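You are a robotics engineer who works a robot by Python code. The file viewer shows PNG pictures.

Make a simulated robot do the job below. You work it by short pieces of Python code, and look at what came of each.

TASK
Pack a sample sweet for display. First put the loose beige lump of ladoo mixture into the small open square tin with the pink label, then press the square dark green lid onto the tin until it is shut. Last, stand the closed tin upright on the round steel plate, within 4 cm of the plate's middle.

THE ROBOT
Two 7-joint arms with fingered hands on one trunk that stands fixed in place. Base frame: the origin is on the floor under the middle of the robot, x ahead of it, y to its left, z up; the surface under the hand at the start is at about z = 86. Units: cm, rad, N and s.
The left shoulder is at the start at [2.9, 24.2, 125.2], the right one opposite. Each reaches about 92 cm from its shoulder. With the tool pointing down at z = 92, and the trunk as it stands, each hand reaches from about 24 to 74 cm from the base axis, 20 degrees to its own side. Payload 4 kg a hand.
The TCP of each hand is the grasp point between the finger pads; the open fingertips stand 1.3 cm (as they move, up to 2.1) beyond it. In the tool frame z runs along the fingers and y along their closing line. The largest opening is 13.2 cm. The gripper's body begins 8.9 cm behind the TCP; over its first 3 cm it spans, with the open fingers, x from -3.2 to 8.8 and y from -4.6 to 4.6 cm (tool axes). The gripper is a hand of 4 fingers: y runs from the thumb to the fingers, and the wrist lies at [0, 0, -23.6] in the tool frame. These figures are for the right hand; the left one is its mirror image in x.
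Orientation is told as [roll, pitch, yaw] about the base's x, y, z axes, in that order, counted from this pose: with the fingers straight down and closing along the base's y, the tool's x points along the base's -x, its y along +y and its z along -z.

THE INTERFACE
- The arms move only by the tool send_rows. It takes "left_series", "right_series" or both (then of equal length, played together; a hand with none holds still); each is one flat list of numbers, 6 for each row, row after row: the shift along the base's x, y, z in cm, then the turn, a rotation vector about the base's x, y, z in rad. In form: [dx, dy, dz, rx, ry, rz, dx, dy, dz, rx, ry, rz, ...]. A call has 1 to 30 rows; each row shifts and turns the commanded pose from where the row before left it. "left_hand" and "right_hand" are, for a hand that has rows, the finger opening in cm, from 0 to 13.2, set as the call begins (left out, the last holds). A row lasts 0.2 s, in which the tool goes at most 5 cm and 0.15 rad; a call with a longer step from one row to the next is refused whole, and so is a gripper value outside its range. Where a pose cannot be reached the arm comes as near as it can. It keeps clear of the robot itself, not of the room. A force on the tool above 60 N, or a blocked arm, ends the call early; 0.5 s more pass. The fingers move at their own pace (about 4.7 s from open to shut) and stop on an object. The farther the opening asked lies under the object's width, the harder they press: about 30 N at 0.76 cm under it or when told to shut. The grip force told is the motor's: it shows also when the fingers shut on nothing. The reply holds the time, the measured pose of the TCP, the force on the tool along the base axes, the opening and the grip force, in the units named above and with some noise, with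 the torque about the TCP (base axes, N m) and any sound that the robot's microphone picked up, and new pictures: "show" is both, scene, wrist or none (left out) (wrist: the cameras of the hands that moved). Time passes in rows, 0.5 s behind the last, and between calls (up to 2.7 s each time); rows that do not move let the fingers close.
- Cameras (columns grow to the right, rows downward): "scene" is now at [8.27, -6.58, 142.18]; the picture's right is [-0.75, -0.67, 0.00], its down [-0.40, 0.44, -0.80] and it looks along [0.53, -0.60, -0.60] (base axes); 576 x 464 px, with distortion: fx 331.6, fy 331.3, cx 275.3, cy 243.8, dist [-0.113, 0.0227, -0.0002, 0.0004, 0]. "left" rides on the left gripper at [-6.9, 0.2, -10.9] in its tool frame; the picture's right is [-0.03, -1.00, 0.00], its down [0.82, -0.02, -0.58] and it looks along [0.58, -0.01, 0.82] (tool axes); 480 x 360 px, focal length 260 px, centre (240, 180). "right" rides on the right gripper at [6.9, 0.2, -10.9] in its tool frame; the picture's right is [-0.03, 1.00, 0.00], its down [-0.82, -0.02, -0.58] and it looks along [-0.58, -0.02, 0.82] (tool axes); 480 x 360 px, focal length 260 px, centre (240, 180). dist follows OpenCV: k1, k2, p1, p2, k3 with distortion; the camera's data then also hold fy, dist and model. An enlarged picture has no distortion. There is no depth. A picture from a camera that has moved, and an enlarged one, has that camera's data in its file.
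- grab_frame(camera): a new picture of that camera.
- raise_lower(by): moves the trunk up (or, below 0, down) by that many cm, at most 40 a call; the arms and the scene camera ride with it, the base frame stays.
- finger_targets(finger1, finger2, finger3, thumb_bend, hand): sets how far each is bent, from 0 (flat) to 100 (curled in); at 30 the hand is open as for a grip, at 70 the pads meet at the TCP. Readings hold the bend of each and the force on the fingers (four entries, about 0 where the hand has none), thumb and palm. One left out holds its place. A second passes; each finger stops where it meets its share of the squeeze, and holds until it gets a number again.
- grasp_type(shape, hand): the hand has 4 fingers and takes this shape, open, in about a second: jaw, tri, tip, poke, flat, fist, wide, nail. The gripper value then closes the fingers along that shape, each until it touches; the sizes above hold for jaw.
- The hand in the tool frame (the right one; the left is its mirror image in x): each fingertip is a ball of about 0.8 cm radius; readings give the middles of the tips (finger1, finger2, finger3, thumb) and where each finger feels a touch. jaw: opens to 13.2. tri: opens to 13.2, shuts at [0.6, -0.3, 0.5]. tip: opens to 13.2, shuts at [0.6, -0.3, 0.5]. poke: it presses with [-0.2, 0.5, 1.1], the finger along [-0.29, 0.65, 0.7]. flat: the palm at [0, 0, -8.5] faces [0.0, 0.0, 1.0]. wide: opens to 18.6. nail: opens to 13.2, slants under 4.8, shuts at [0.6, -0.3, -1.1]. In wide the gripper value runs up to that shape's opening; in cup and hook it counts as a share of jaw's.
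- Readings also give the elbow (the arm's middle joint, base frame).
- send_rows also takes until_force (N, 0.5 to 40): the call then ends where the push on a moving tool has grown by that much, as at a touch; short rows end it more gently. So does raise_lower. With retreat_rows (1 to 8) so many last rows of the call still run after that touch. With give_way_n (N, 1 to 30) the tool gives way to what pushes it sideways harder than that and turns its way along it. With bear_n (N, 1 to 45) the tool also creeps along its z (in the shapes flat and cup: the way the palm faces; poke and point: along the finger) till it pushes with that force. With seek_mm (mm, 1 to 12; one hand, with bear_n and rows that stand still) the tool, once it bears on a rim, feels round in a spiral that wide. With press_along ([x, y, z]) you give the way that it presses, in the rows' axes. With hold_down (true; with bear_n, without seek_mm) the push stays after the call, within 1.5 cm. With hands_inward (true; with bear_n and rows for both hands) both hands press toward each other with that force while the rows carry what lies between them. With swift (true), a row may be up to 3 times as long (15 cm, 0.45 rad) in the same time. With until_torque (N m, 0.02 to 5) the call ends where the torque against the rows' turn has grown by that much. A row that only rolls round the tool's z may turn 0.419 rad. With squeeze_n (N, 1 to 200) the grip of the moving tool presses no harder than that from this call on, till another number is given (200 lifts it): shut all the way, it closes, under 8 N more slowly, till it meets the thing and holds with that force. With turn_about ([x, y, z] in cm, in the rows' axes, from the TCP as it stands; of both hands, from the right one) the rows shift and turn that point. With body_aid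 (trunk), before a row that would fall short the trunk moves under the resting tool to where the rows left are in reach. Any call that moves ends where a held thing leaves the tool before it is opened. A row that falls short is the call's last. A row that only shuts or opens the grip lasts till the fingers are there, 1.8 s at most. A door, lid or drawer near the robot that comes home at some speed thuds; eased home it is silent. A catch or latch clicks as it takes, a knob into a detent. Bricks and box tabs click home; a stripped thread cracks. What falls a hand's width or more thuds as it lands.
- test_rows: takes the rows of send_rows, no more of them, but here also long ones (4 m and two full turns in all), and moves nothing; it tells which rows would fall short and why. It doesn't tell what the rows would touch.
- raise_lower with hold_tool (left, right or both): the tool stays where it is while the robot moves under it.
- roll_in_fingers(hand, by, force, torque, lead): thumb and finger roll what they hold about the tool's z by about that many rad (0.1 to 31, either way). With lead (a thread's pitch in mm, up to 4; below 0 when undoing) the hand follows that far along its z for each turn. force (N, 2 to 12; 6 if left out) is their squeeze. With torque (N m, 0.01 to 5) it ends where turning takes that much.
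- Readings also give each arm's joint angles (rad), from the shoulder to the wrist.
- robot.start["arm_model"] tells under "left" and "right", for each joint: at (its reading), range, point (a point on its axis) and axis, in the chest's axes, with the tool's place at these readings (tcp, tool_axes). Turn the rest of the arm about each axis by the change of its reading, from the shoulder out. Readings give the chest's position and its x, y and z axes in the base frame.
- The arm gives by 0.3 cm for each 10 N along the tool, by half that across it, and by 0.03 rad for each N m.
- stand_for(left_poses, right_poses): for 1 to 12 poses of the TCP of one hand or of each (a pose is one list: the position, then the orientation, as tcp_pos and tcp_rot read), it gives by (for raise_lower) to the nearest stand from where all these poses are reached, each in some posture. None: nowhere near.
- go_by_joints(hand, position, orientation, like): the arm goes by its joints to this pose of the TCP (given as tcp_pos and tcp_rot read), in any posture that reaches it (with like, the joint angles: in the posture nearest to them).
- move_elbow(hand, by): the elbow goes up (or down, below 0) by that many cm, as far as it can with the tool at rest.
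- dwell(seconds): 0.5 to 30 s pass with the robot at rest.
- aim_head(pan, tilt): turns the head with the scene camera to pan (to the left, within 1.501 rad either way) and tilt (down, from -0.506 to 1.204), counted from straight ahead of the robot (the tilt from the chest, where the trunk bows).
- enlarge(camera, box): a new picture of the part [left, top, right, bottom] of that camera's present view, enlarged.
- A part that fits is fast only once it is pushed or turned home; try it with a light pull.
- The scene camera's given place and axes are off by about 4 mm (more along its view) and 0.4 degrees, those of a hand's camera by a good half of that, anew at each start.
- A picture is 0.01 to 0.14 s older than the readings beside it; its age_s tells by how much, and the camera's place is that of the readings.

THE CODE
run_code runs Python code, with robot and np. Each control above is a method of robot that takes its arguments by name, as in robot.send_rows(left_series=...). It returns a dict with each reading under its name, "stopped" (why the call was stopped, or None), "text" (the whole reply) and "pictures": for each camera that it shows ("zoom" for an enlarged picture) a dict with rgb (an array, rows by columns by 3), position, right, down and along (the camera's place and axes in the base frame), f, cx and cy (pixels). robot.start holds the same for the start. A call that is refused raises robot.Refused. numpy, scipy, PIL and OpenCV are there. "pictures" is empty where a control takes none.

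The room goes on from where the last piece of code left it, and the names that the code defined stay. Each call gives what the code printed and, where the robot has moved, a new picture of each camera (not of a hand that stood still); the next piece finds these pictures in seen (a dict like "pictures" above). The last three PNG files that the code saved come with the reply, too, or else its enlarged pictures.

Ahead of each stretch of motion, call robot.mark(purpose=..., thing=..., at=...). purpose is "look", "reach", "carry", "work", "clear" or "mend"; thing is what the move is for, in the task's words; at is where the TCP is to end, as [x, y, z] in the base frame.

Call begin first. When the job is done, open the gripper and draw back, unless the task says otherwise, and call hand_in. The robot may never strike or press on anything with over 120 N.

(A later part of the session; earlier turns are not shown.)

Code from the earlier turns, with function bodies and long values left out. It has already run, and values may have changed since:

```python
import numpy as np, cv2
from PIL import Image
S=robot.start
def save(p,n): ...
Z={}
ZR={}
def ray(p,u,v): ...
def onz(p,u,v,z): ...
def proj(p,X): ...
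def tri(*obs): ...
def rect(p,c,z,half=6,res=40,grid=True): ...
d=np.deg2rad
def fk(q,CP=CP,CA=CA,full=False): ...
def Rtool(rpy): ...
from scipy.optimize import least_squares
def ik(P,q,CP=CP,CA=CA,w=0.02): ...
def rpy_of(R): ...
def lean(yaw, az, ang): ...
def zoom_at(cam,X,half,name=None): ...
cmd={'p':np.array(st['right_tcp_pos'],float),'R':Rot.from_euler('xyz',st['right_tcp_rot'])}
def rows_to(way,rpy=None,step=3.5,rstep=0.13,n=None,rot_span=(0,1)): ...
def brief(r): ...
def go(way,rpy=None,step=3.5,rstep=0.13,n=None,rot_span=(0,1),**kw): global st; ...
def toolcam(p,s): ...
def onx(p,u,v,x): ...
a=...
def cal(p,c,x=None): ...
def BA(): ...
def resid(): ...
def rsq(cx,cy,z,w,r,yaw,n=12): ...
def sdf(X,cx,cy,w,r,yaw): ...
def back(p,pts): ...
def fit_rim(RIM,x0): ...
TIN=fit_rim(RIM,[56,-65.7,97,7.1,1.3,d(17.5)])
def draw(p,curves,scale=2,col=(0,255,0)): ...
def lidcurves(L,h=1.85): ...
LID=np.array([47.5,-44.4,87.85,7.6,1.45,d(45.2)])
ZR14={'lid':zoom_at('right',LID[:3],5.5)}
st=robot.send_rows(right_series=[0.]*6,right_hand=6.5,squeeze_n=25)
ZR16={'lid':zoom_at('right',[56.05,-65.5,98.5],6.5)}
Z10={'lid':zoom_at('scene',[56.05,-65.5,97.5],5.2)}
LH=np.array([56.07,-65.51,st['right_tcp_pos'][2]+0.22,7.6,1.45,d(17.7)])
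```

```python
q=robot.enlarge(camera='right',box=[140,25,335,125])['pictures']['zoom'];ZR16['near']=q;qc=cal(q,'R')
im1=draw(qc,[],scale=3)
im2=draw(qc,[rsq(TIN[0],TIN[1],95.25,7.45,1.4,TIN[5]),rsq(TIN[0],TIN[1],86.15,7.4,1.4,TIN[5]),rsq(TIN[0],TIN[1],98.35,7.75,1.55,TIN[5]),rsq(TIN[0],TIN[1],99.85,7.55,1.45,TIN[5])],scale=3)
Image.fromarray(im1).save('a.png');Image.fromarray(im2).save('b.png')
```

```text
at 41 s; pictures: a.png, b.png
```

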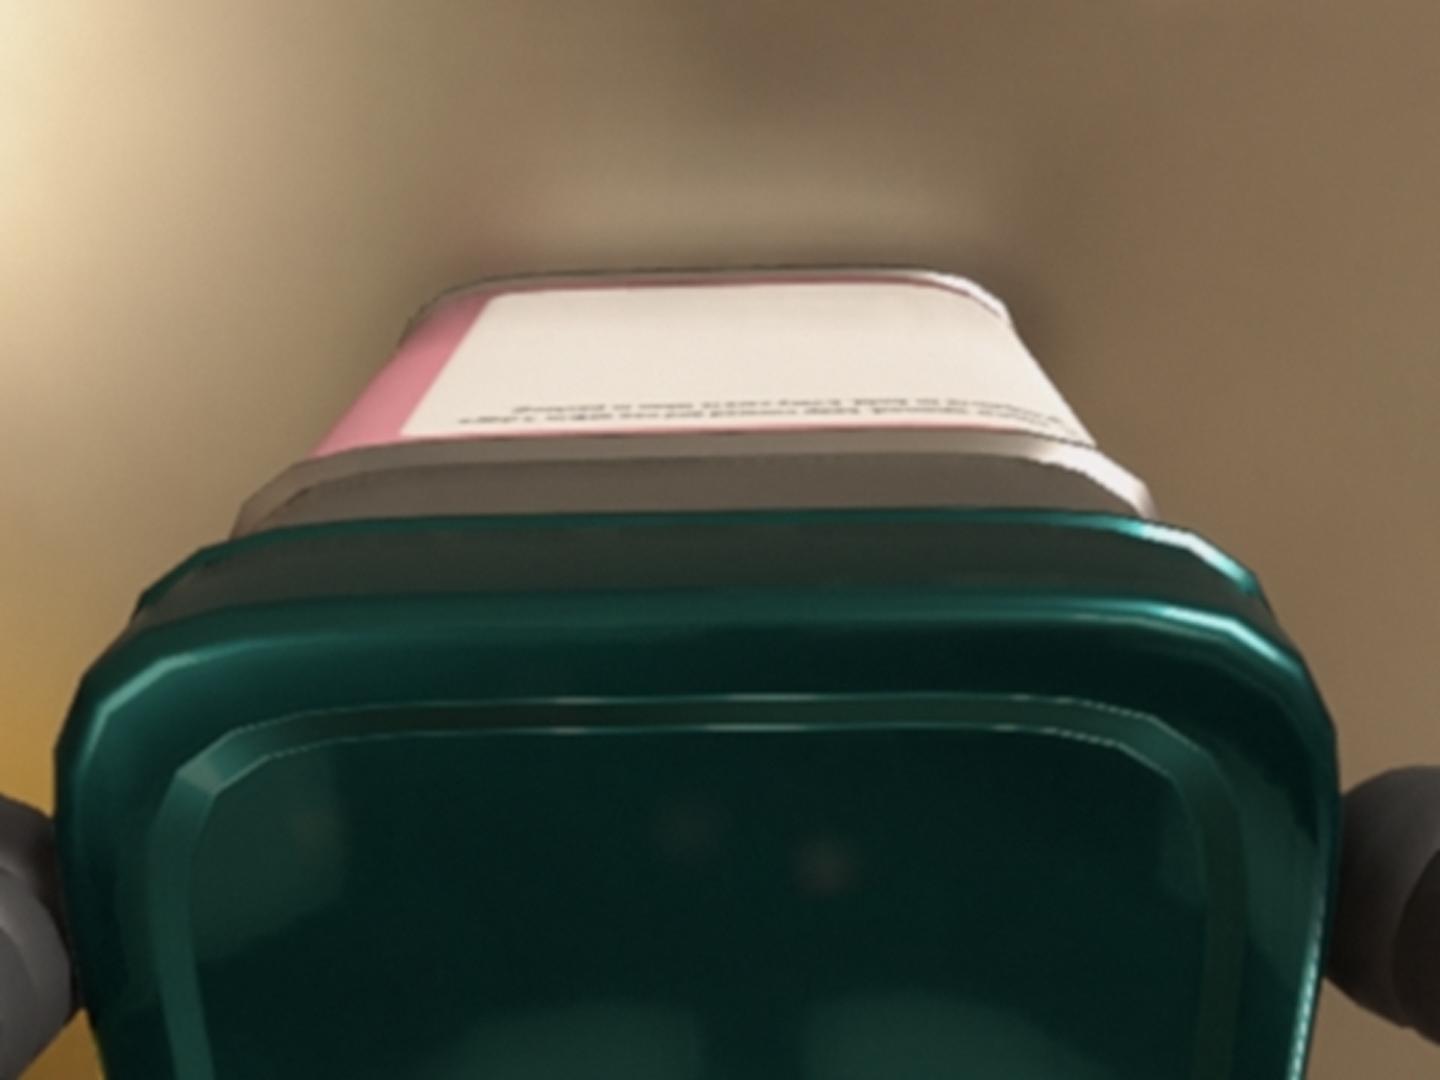

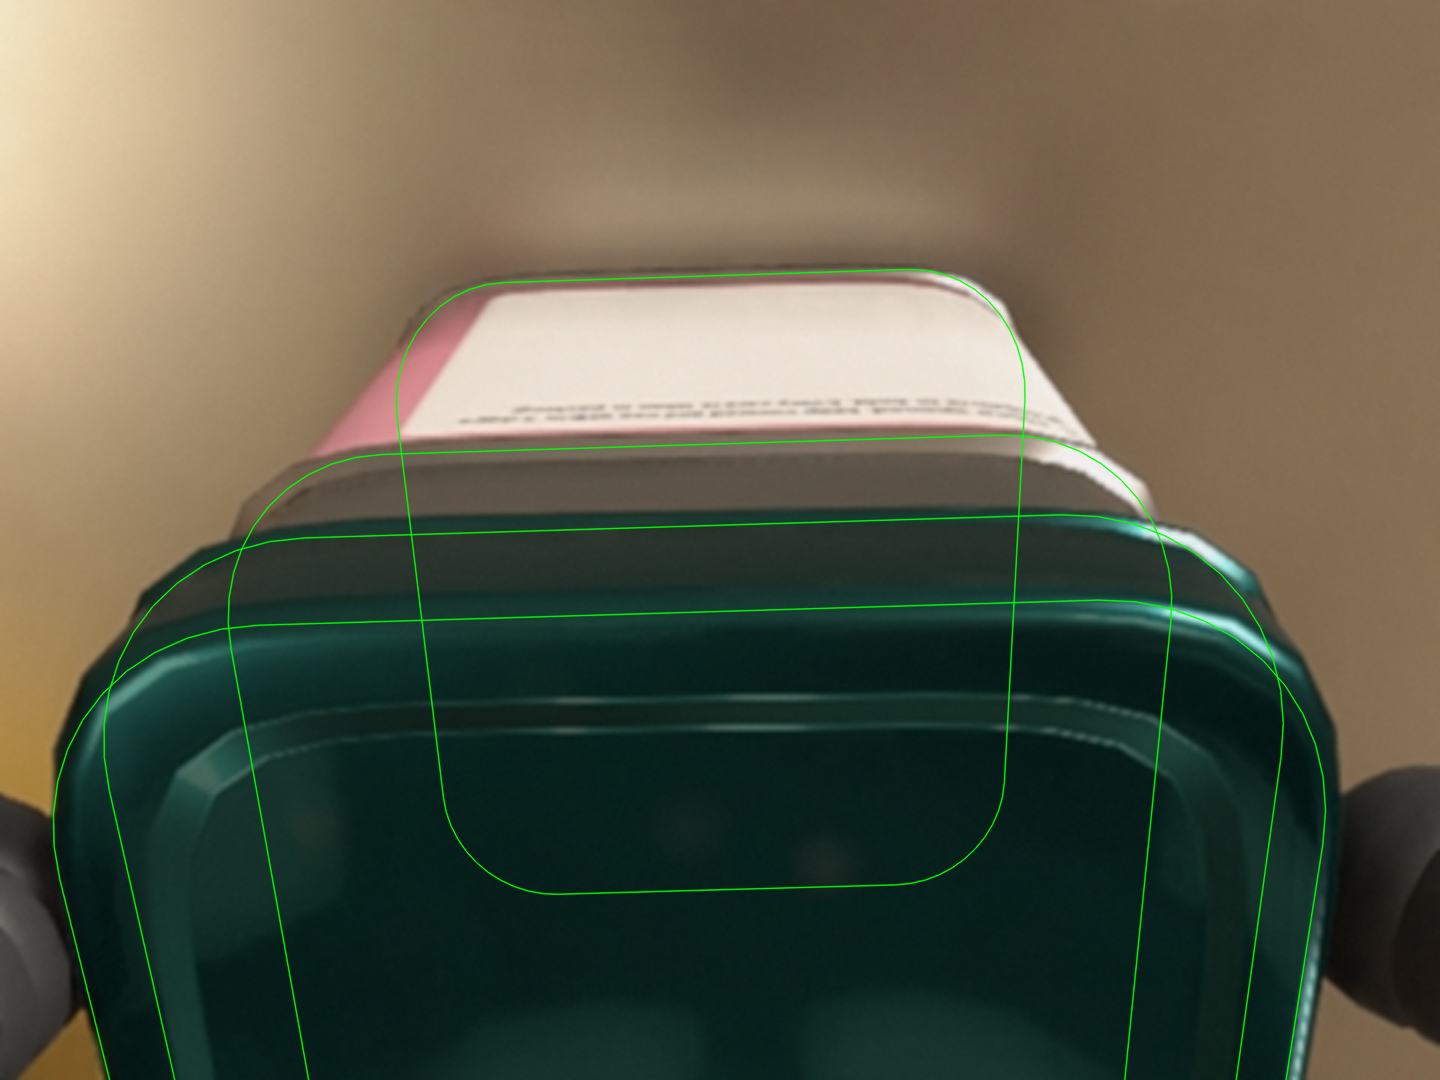

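```python
robot.mark(purpose='work',thing='dark green lid',at=[56.07,-65.39,97.2])
def extra(r): print([l for l in r['text'].split('\n') if not l.startswith(('left_','right_','chest','head','trunk','clock','right joints'))])
go([[56.07,-65.39,99.3],[56.07,-65.39,97.2]],n=12,until_force=8)
print(st['right_fingertips'],st.get('right_touch'));extra(st)
Z11={'lid':zoom_at('scene',[56.05,-65.5,96.5],5.2)}
Image.fromarray(draw(cal(Z11['lid'],'S'),[])).save('b.png')
q=robot.enlarge(camera='right',box=[140,25,335,125])['pictures']['zoom'];save(q,'a.png')
```

```text
t 43.3 stop None | pos [56.02, -65.53, 97.36] rot [-0.002, -0.003, 0.308] F [0.6, 1.2, 3.6] T [-0.03, 0.03, 0.0] w 7.43 gf 25.1 ff [21.6, 21.6, 22.6, 0.1, 19.7, 0.1]
[[1.86, 4.37, 0.5], [-1.78, 4.26, 0.52], [-1.82, -4.56, 0.53], [1.92, -4.7, 0.44]] [[1.78, 3.9, 0.48], [-1.74, 3.91, 0.51], [-1.68, -4.19, 0.48], [1.73, -4.15, 0.51]]
[]
at 43 s; pictures: scene, right, b.png, a.png
```

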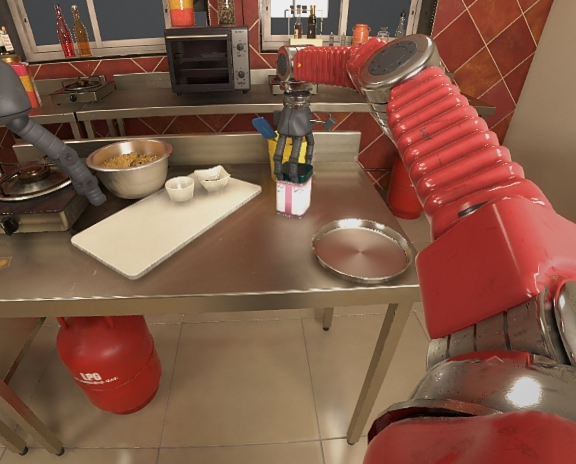

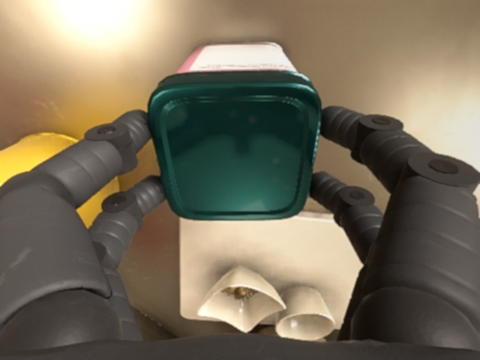

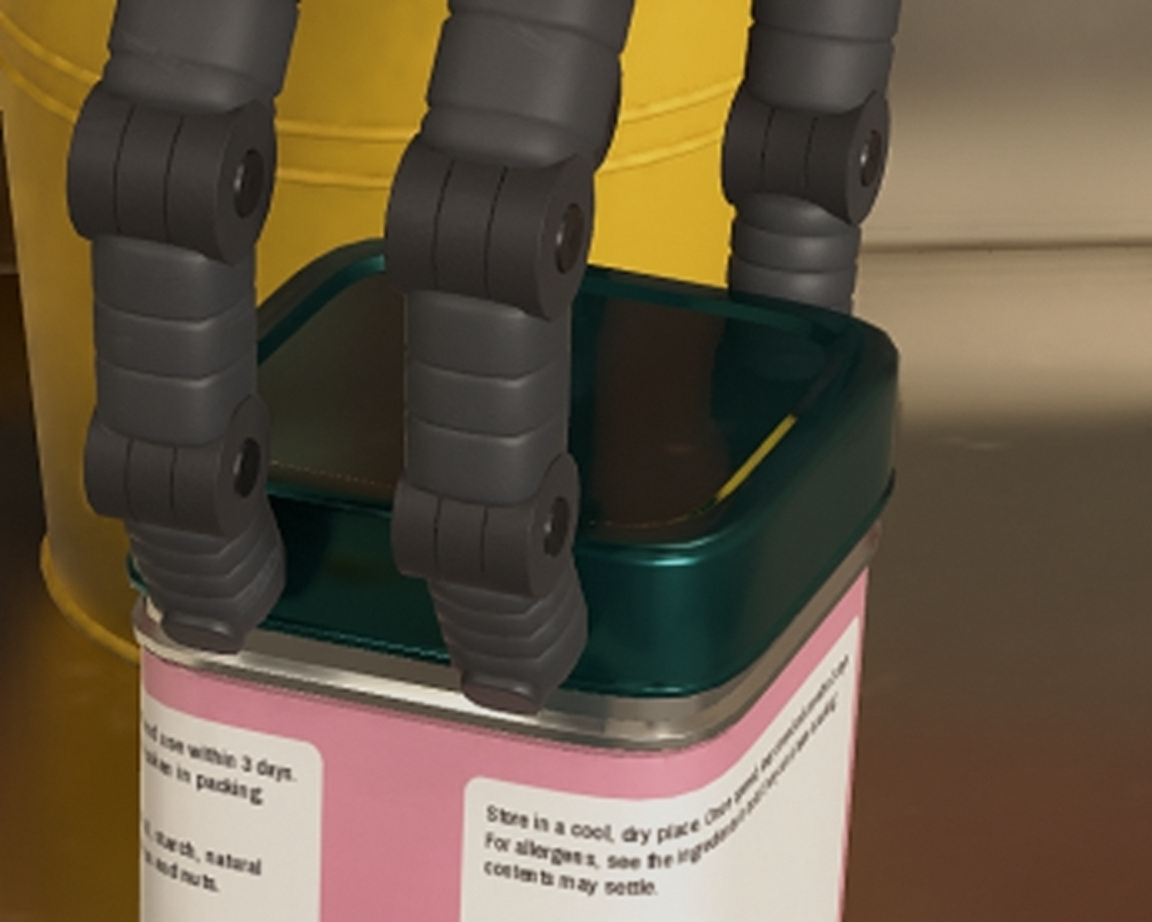

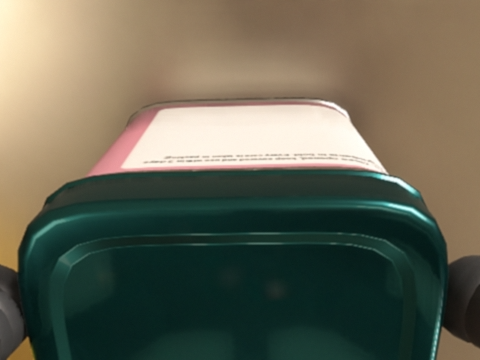

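```python
robot.mark(purpose='work',thing='dark green lid',at=[56.05,-65.45,97.0])
st=robot.send_rows(right_series=[0.]*6*8,bear_n=30);brief(st)
print(st['right_fingertips'],st.get('right_touch'));extra(st)
Z12={'lid':zoom_at('scene',[56.05,-65.5,96.5],5.2)}
Image.fromarray(draw(cal(Z12['lid'],'S'),[])).save('b.png')
q=robot.enlarge(camera='right',box=[140,25,335,125])['pictures']['zoom'];save(q,'a.png')
```

```text
t 45.1 stop None | pos [56.21, -65.44, 97.19] rot [-0.012, -0.011, 0.308] F [-0.4, -3.1, 29.6] T [-0.1, 0.15, -0.03] w 7.38 gf 25.4 ff [23.0, 21.5, 24.9, 0.0, 21.9, 0.0]
[[1.75, 4.45, 0.43], [-1.78, 4.26, 0.52], [-1.77, -4.71, 0.47], [1.92, -4.7, 0.44]] [[1.86, 3.95, 0.48], [-1.68, 3.84, 0.51], [-1.62, -4.15, 0.49], [1.75, -4.27, 0.57]]
['heard: snap']
at 45 s; pictures: scene, b.png, a.png
```

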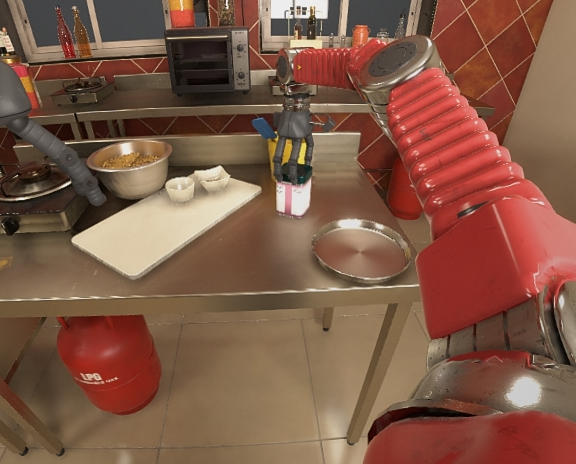

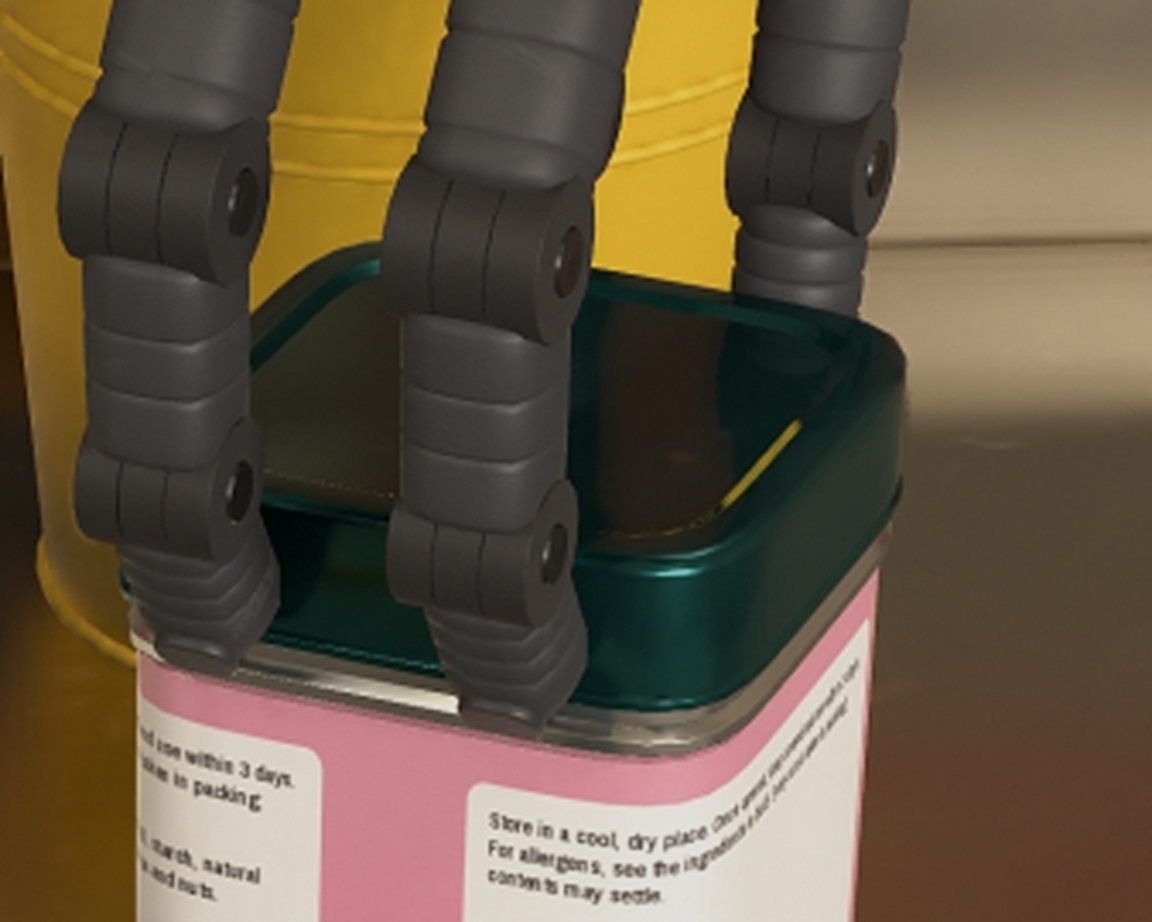

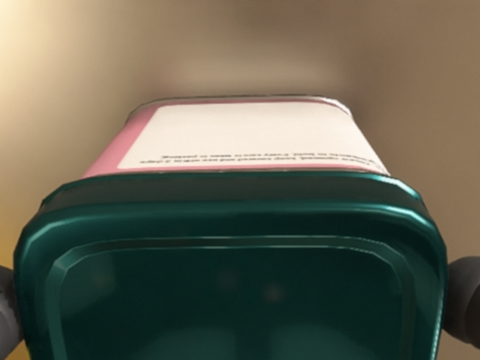

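```python
print(robot.test_rows(right_series=[0.]*6)['text'])
Z13={'plate':zoom_at('scene',[34.5,-61.5,86.5],13,'a.png')}
for z in (86.1,86.3): print(onz(cal(Z['plate'],'S'),277,236,z))
pS=[(60,200),(85,130),(160,85),(245,71),(350,87),(450,142),(505,215),(510,280),(460,340),(400,367),(310,378),(200,358),(120,310)]
pR=[(48,5),(75,52),(130,107),(200,145),(265,156),(340,137),(395,95),(425,45),(436,5)]
def f(x):
    X=np.array([onz(cal(Z['plate'],'S'),u,v,x[2]) for u,v in pS]+[onz(cal(ZR['plate'],'R'),u,v,x[2]) for u,v in pR])
    return np.hypot(X[:,0]-x[0],X[:,1]-x[1])-x[3]
s=least_squares(f,[34.5,-61,88,10.5]);print(s.x,s.fun.std());PL=s.x
Z13['tin']=zoom_at('scene',[56.05,-65.5,92],8)
Image.fromarray(draw(cal(Z13['tin'],'S'),[rsq(TIN[0],TIN[1],86,TIN[3]+.2,TIN[4],TIN[5]),rsq(TIN[0],TIN[1],97.4,7.2,1.3,TIN[5])])).save('b.png')
```

```text
every row is in reach
right fingertips at the last pose, as now bent (base frame): [[53.0, -61.8, 95.2], [56.4, -60.8, 95.1], [59.2, -69.4, 95.1], [55.7, -70.5, 95.1]]
[ 33.614 -61.041  86.1  ]
[ 33.522 -60.848  86.3  ]
[ 33.628 -60.851  88.045  10.619] 0.1031006523923351
at 45 s; pictures: scene, a.png, b.png
```

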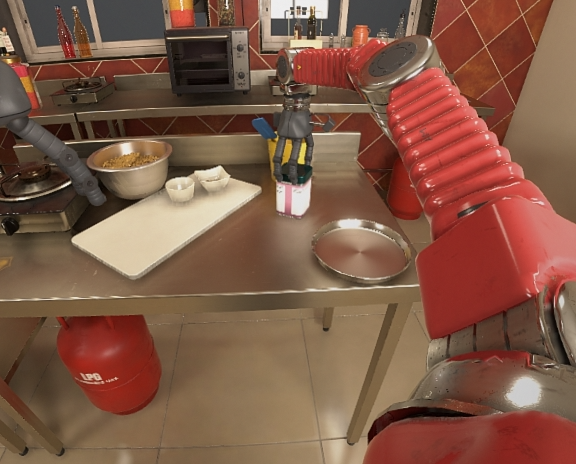

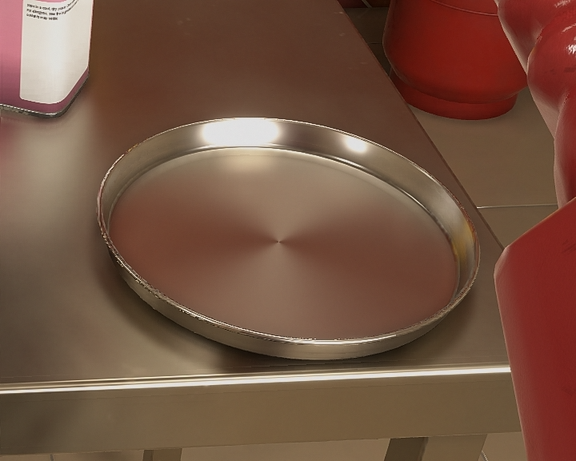

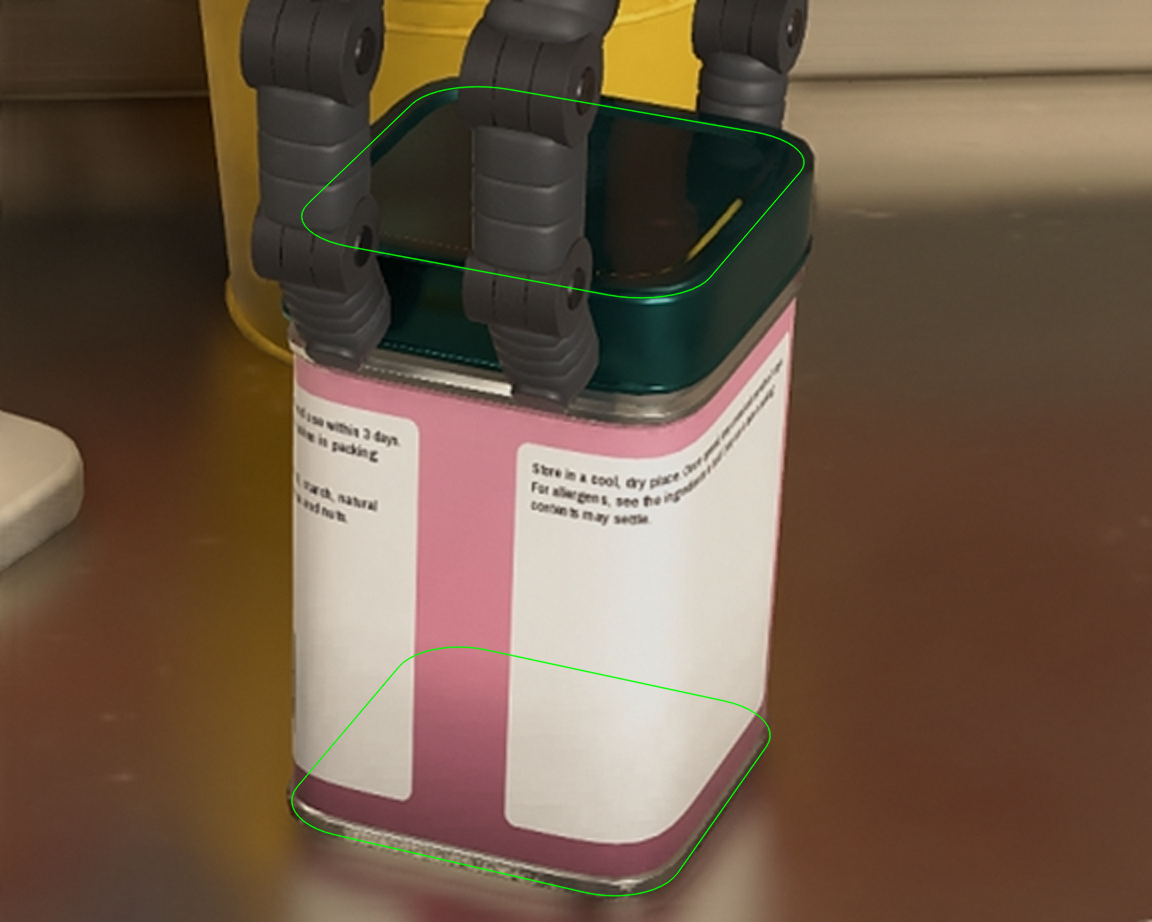

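```python
cmd['p']=np.array([56.07,-65.42,95.6])
robot.mark(purpose='carry',thing='closed tin',at=[33.6,-60.75,97.4])
go([[56.07,-65.42,98.0],[55.7,-65.35,100.2]],n=7)
extra(st)
Z14={'tin':zoom_at('scene',[55.8,-65.5,94],9,'a.png')}
```

```text
t 46.8 stop None | pos [55.67, -65.49, 100.29] rot [-0.002, -0.004, 0.307] F [0.3, 0.8, -2.5] T [-0.01, -0.02, 0.01] w 7.45 gf 24.9 ff [23.2, 22.3, 24.4, 0.0, 20.7, 0.0]
[]
at 47 s; pictures: scene, right, a.png
```

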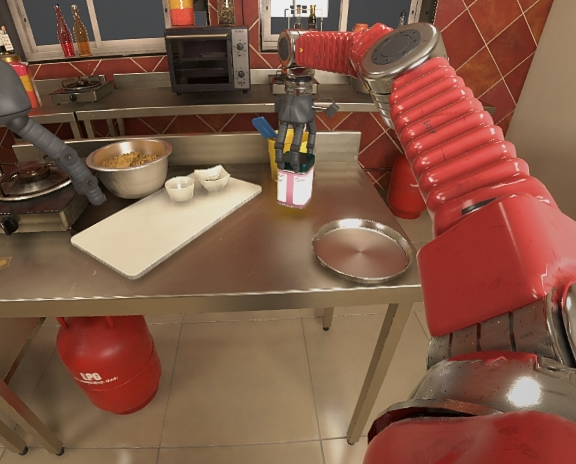

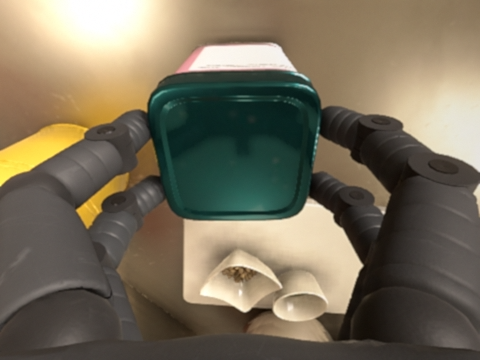

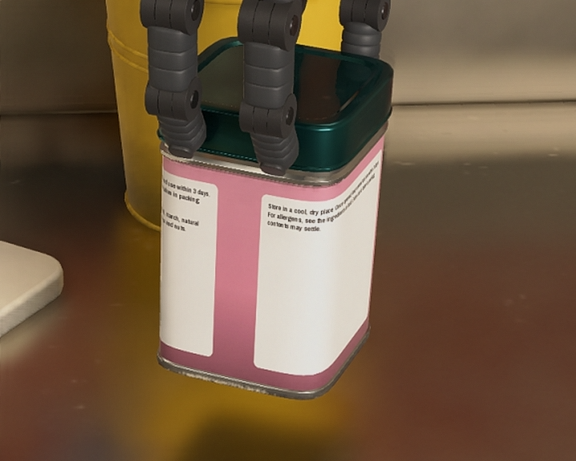

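```python
go([[49,-64,102],[38,-61.7,101.6],[33.9,-60.8,99.5],[33.6,-60.75,98.1]],step=2.6)
go([33.6,-60.75,96.9],n=6,until_force=4)
extra(st)
Z15={'tin':zoom_at('scene',[33.6,-60.9,90],13,'a.png')}
```

```text
t 50.5 stop None | pos [33.53, -60.93, 98.03] rot [0.003, 0.003, 0.309] F [-0.3, 0.0, -1.6] T [-0.01, 0.01, 0.01] w 7.45 gf 25.1 ff [23.1, 22.2, 24.5, 0.1, 20.6, 0.0]
t 51.9 stop stopped in row 5 (right hand): the force on the tool changed by as much as was asked; the commanded pose now lies on the row's line, as far along as the tool got | pos [33.61, -60.83, 97.82] rot [0.001, 0.003, 0.307] F [1.0, 0.7, -0.9] T [-0.07, 0.0, 0.01] w 7.45 gf 24.8 ff [23.0, 22.2, 24.4, 0.1, 20.6, 0.0]
["stopped in row 5 (right hand): the force on the tool changed by as much as was asked; the commanded pose now lies on the row's line, as far along as the tool got"]
at 52 s; pictures: scene, right, a.png
```

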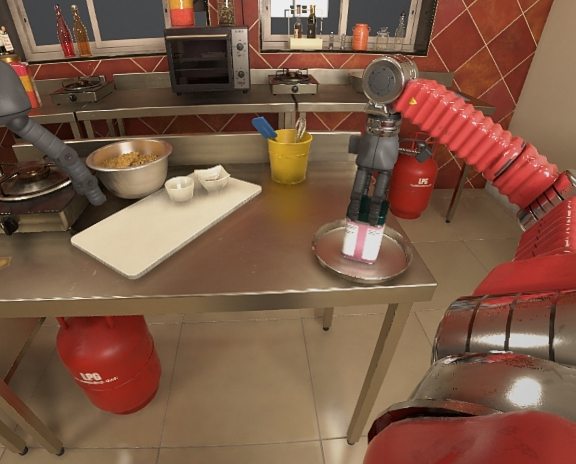

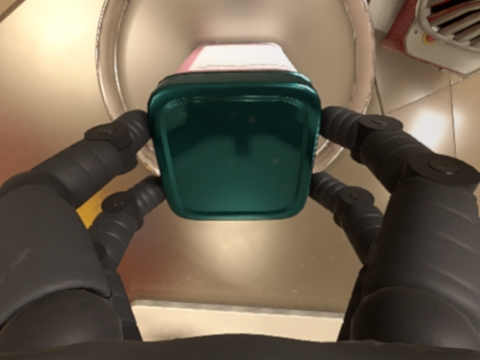

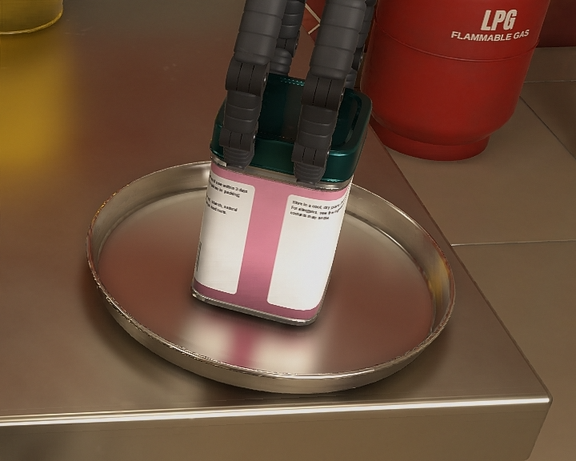

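```python
robot.mark(purpose='clear',thing='closed tin',at=[36,-57,112])
go(cmd['p']+[0,0,-0.12],n=3,right_hand=10.5);extra(st)
go([[33.6,-60.8,102],[36,-57,112]],step=2.6);extra(st)
Z16={'tin':zoom_at('scene',[33.6,-60.9,90],13)}
q=cal(Z16['tin'],'S')
a=np.linspace(0,2*np.pi,80)
Image.fromarray(draw(q,[np.c_[PL[0]+PL[3]*np.cos(a),PL[1]+PL[3]*np.sin(a),np.full(80,PL[2])],rsq(PL[0],PL[1],86.4,7.4,1.4,TIN[5]),rsq(PL[0],PL[1],97.8,7.3,1.3,TIN[5])])).save('a.png')
zoom_at('scene',[33.6,-60.9,96],6,'b.png');
```

```text
t 54.1 stop None | pos [33.48, -60.79, 97.7] rot [0.003, 0.003, 0.307] F [0.3, 0.2, 0.2] T [0.0, 0.0, -0.03] w 10.1 gf 0.0 ff [0.0, 0.1, 0.0, 0.1, 0.0, 0.0]
[]
NOT MOVED right hand would fall short: row 4, 5, 6, 7, 8 (row 4: joint 1, 6 at its end (1 is at the shoulder); short by 1.3 cm and 0.0 rad; another posture of the arm reaches the last pose; with body_aid the robot looks for a place from which the rows are in reach)
right fingertips at the last pose, as now bent (base frame): [[32.4, -51.8, 111.4], [35.8, -50.7, 111.4], [39.5, -62.2, 111.4], [36.0, -63.3, 111.4]]
Traceback (most recent call last):
  File "code40", line 4, in <module>
    go([[33.6,-60.8,102],[36,-57,112]],step=2.6);extra(st)
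    ~~^^^^^^^^^^^^^^^^^^^^^^^^^^^^^^^^^^^^^^^^^^
  File "code12", line 25, in go
    if 'every row is in reach' not in t: print('NOT MOVED',t); raise RuntimeError(t)
                                                               ^^^^^^^^^^^^^^^^^^^^^
RuntimeError: right hand would fall short: row 4, 5, 6, 7, 8 (row 4: joint 1, 6 at its end (1 is at the shoulder); short by 1.3 cm and 0.0 rad; another posture of the arm reaches the last pose; with body_aid the robot looks for a place from which the rows are in reach)
right fingertips at the last pose, as now bent (base frame): [[32.4, -51.8, 111.4], [35.8, -50.7, 111.4], [39.5, -62.2, 111.4], [36.0, -63.3, 111.4]]
at 54 s; pictures: scene, right
```

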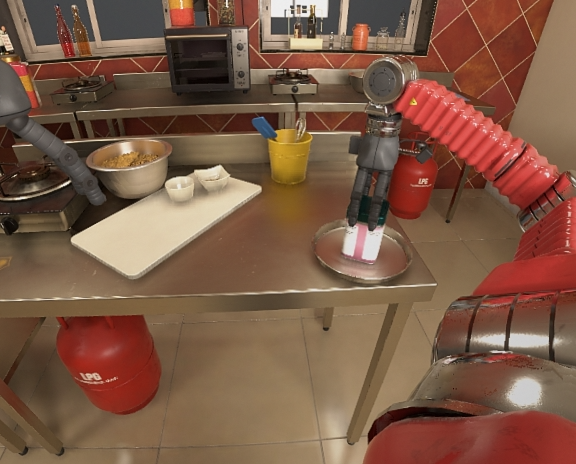

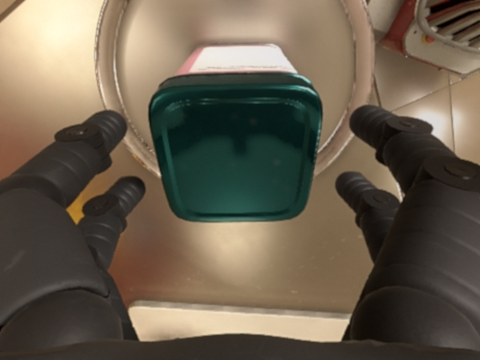

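```python
print(st['right_joint angles'],st['right_elbow'])
for way,rpy,span in [([[33.6,-60.8,100.5]],None,(0,1)),([[33.6,-60.8,101],[34,-61,111]],lean(17.7,-50,20),(0.15,1)),([[33.6,-60.8,101],[38,-60,111]],lean(17.7,-50,12),(0.15,1))]:
    rows,_,_=rows_to(way,rpy,step=2.6,rot_span=span)
    print(robot.test_rows(right_series=[float(x) for x in rows.ravel()])['text'].split('\n')[0])
```

```text
[-0.559, 1.374, 1.054, 1.791, -1.642, 1.977, 1.318] [3.21, -59.47, 109.02]
every row is in reach
every row is in reach
right hand would fall short: row 6, 7, 8 (row 6: joint 1, 6 at its end (1 is at the shoulder); short by 2.3 cm and 0.035 rad; another posture of the arm reaches the last pose; with body_aid the robot looks for a place from which the rows are in reach)
at 54 s; pictures: scene
```

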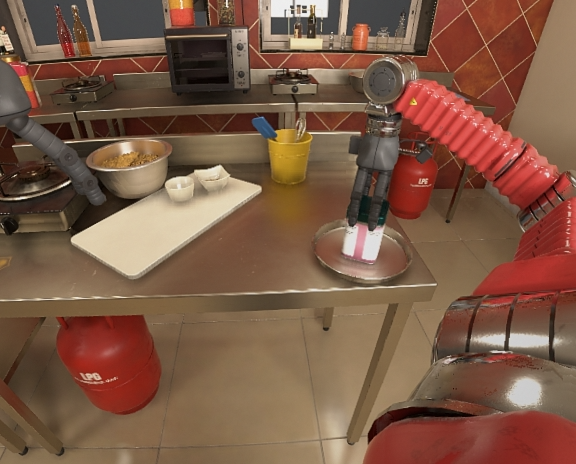

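```python
robot.mark(purpose='clear',thing='closed tin',at=[34,-61,111])
go([[33.6,-60.8,101],[34,-61,111]],lean(17.7,-50,20),step=2.6,rot_span=(0.15,1));extra(st)
Z16={'tin':zoom_at('scene',[33.6,-60.9,90],13)}
q=cal(Z16['tin'],'S')
a=np.linspace(0,2*np.pi,80)
Image.fromarray(draw(q,[np.c_[PL[0]+PL[3]*np.cos(a),PL[1]+PL[3]*np.sin(a),np.full(80,PL[2])],rsq(PL[0],PL[1],86.4,7.4,1.4,TIN[5]),rsq(PL[0],PL[1],97.8,7.3,1.3,TIN[5])])).save('a.png')
zoom_at('scene',[33.6,-60.9,96],6,'b.png')
now=robot.grab_frame(camera='scene')['pictures']['scene']
Image.fromarray(np.hstack([rect(cal(q,'S'),(58,-55),86.5,half=36,res=9,grid=False) for q in (S['pictures']['scene'],now)])).save('c.png')
```

```text
t 56.0 stop None | pos [33.96, -61.03, 110.74] rot [-0.326, -0.133, 0.336] F [0.4, 0.5, 0.3] T [0.0, 0.03, 0.0] w 10.1 gf 0.0 ff [0.0, 0.1, 0.1, 0.1, 0.0, 0.0]
[]
at 56 s; pictures: scene, right, a.png, b.png, c.png
```

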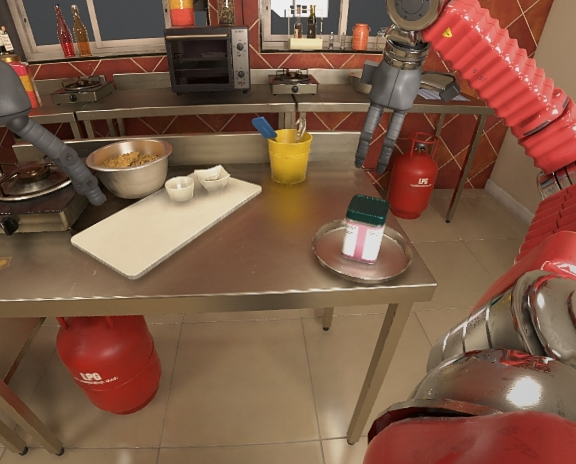

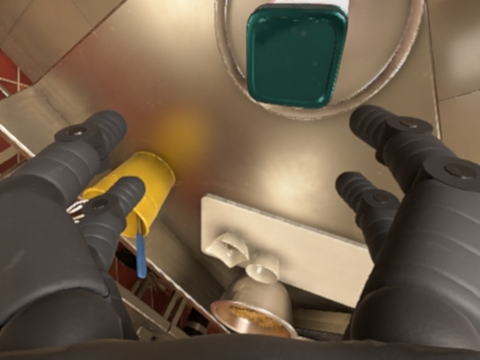

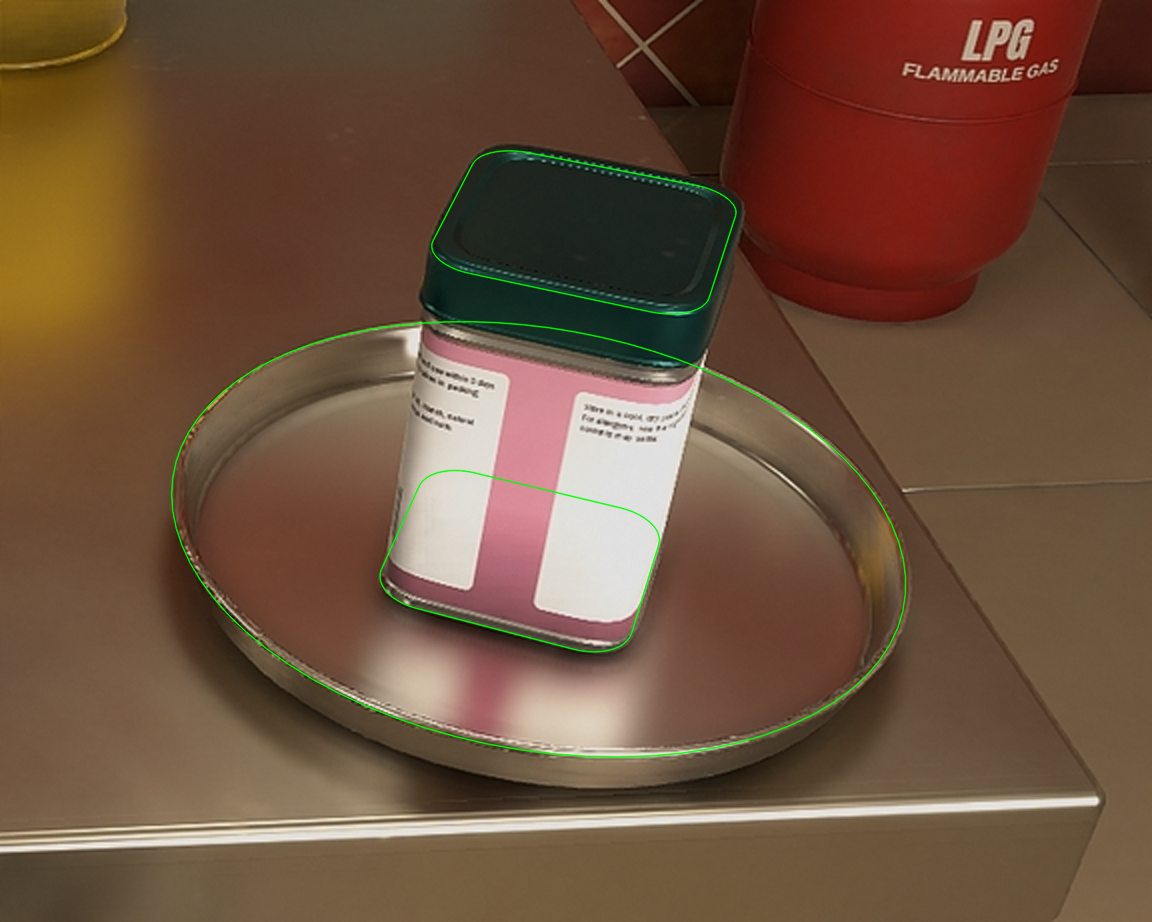

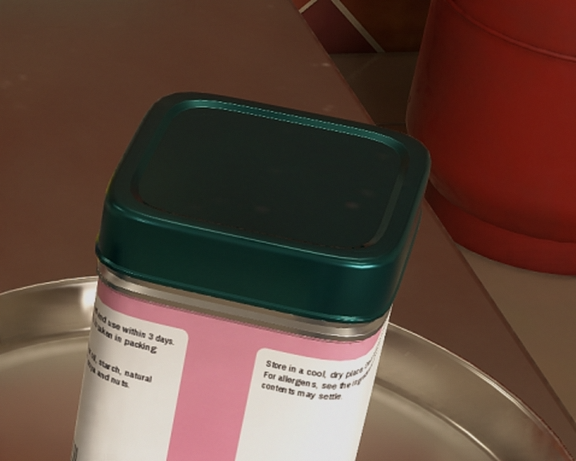

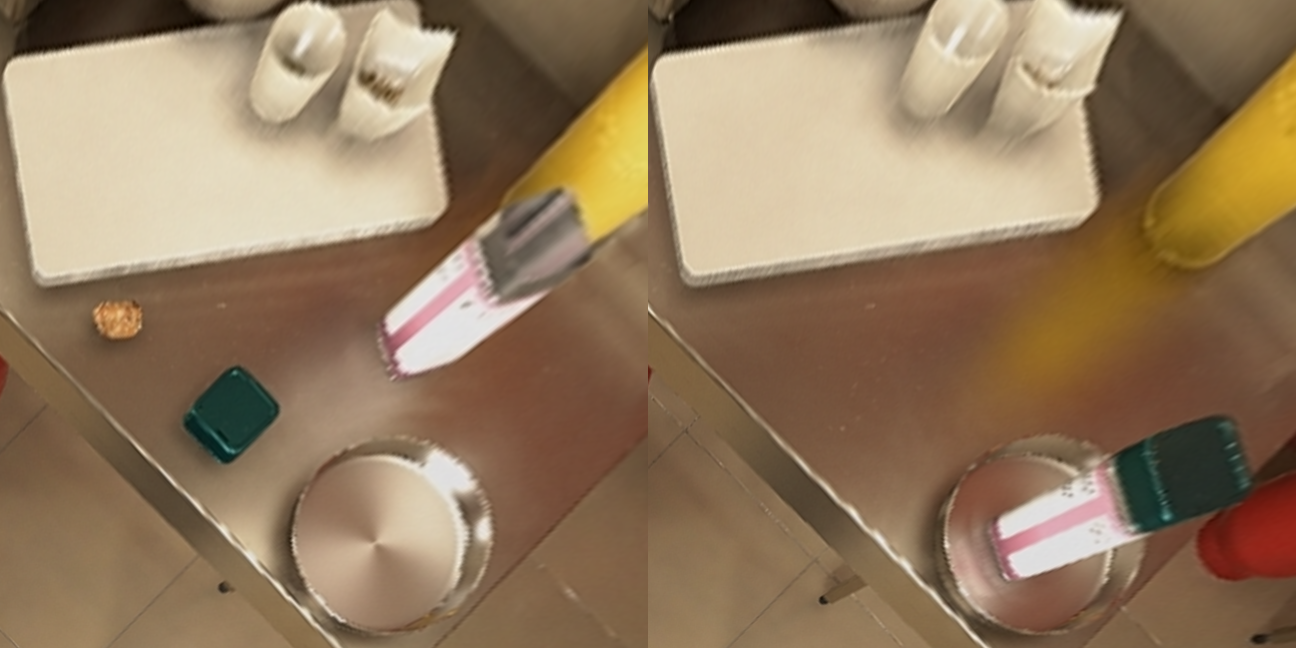

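Request:
hand_in()

```text
Handed in.
```

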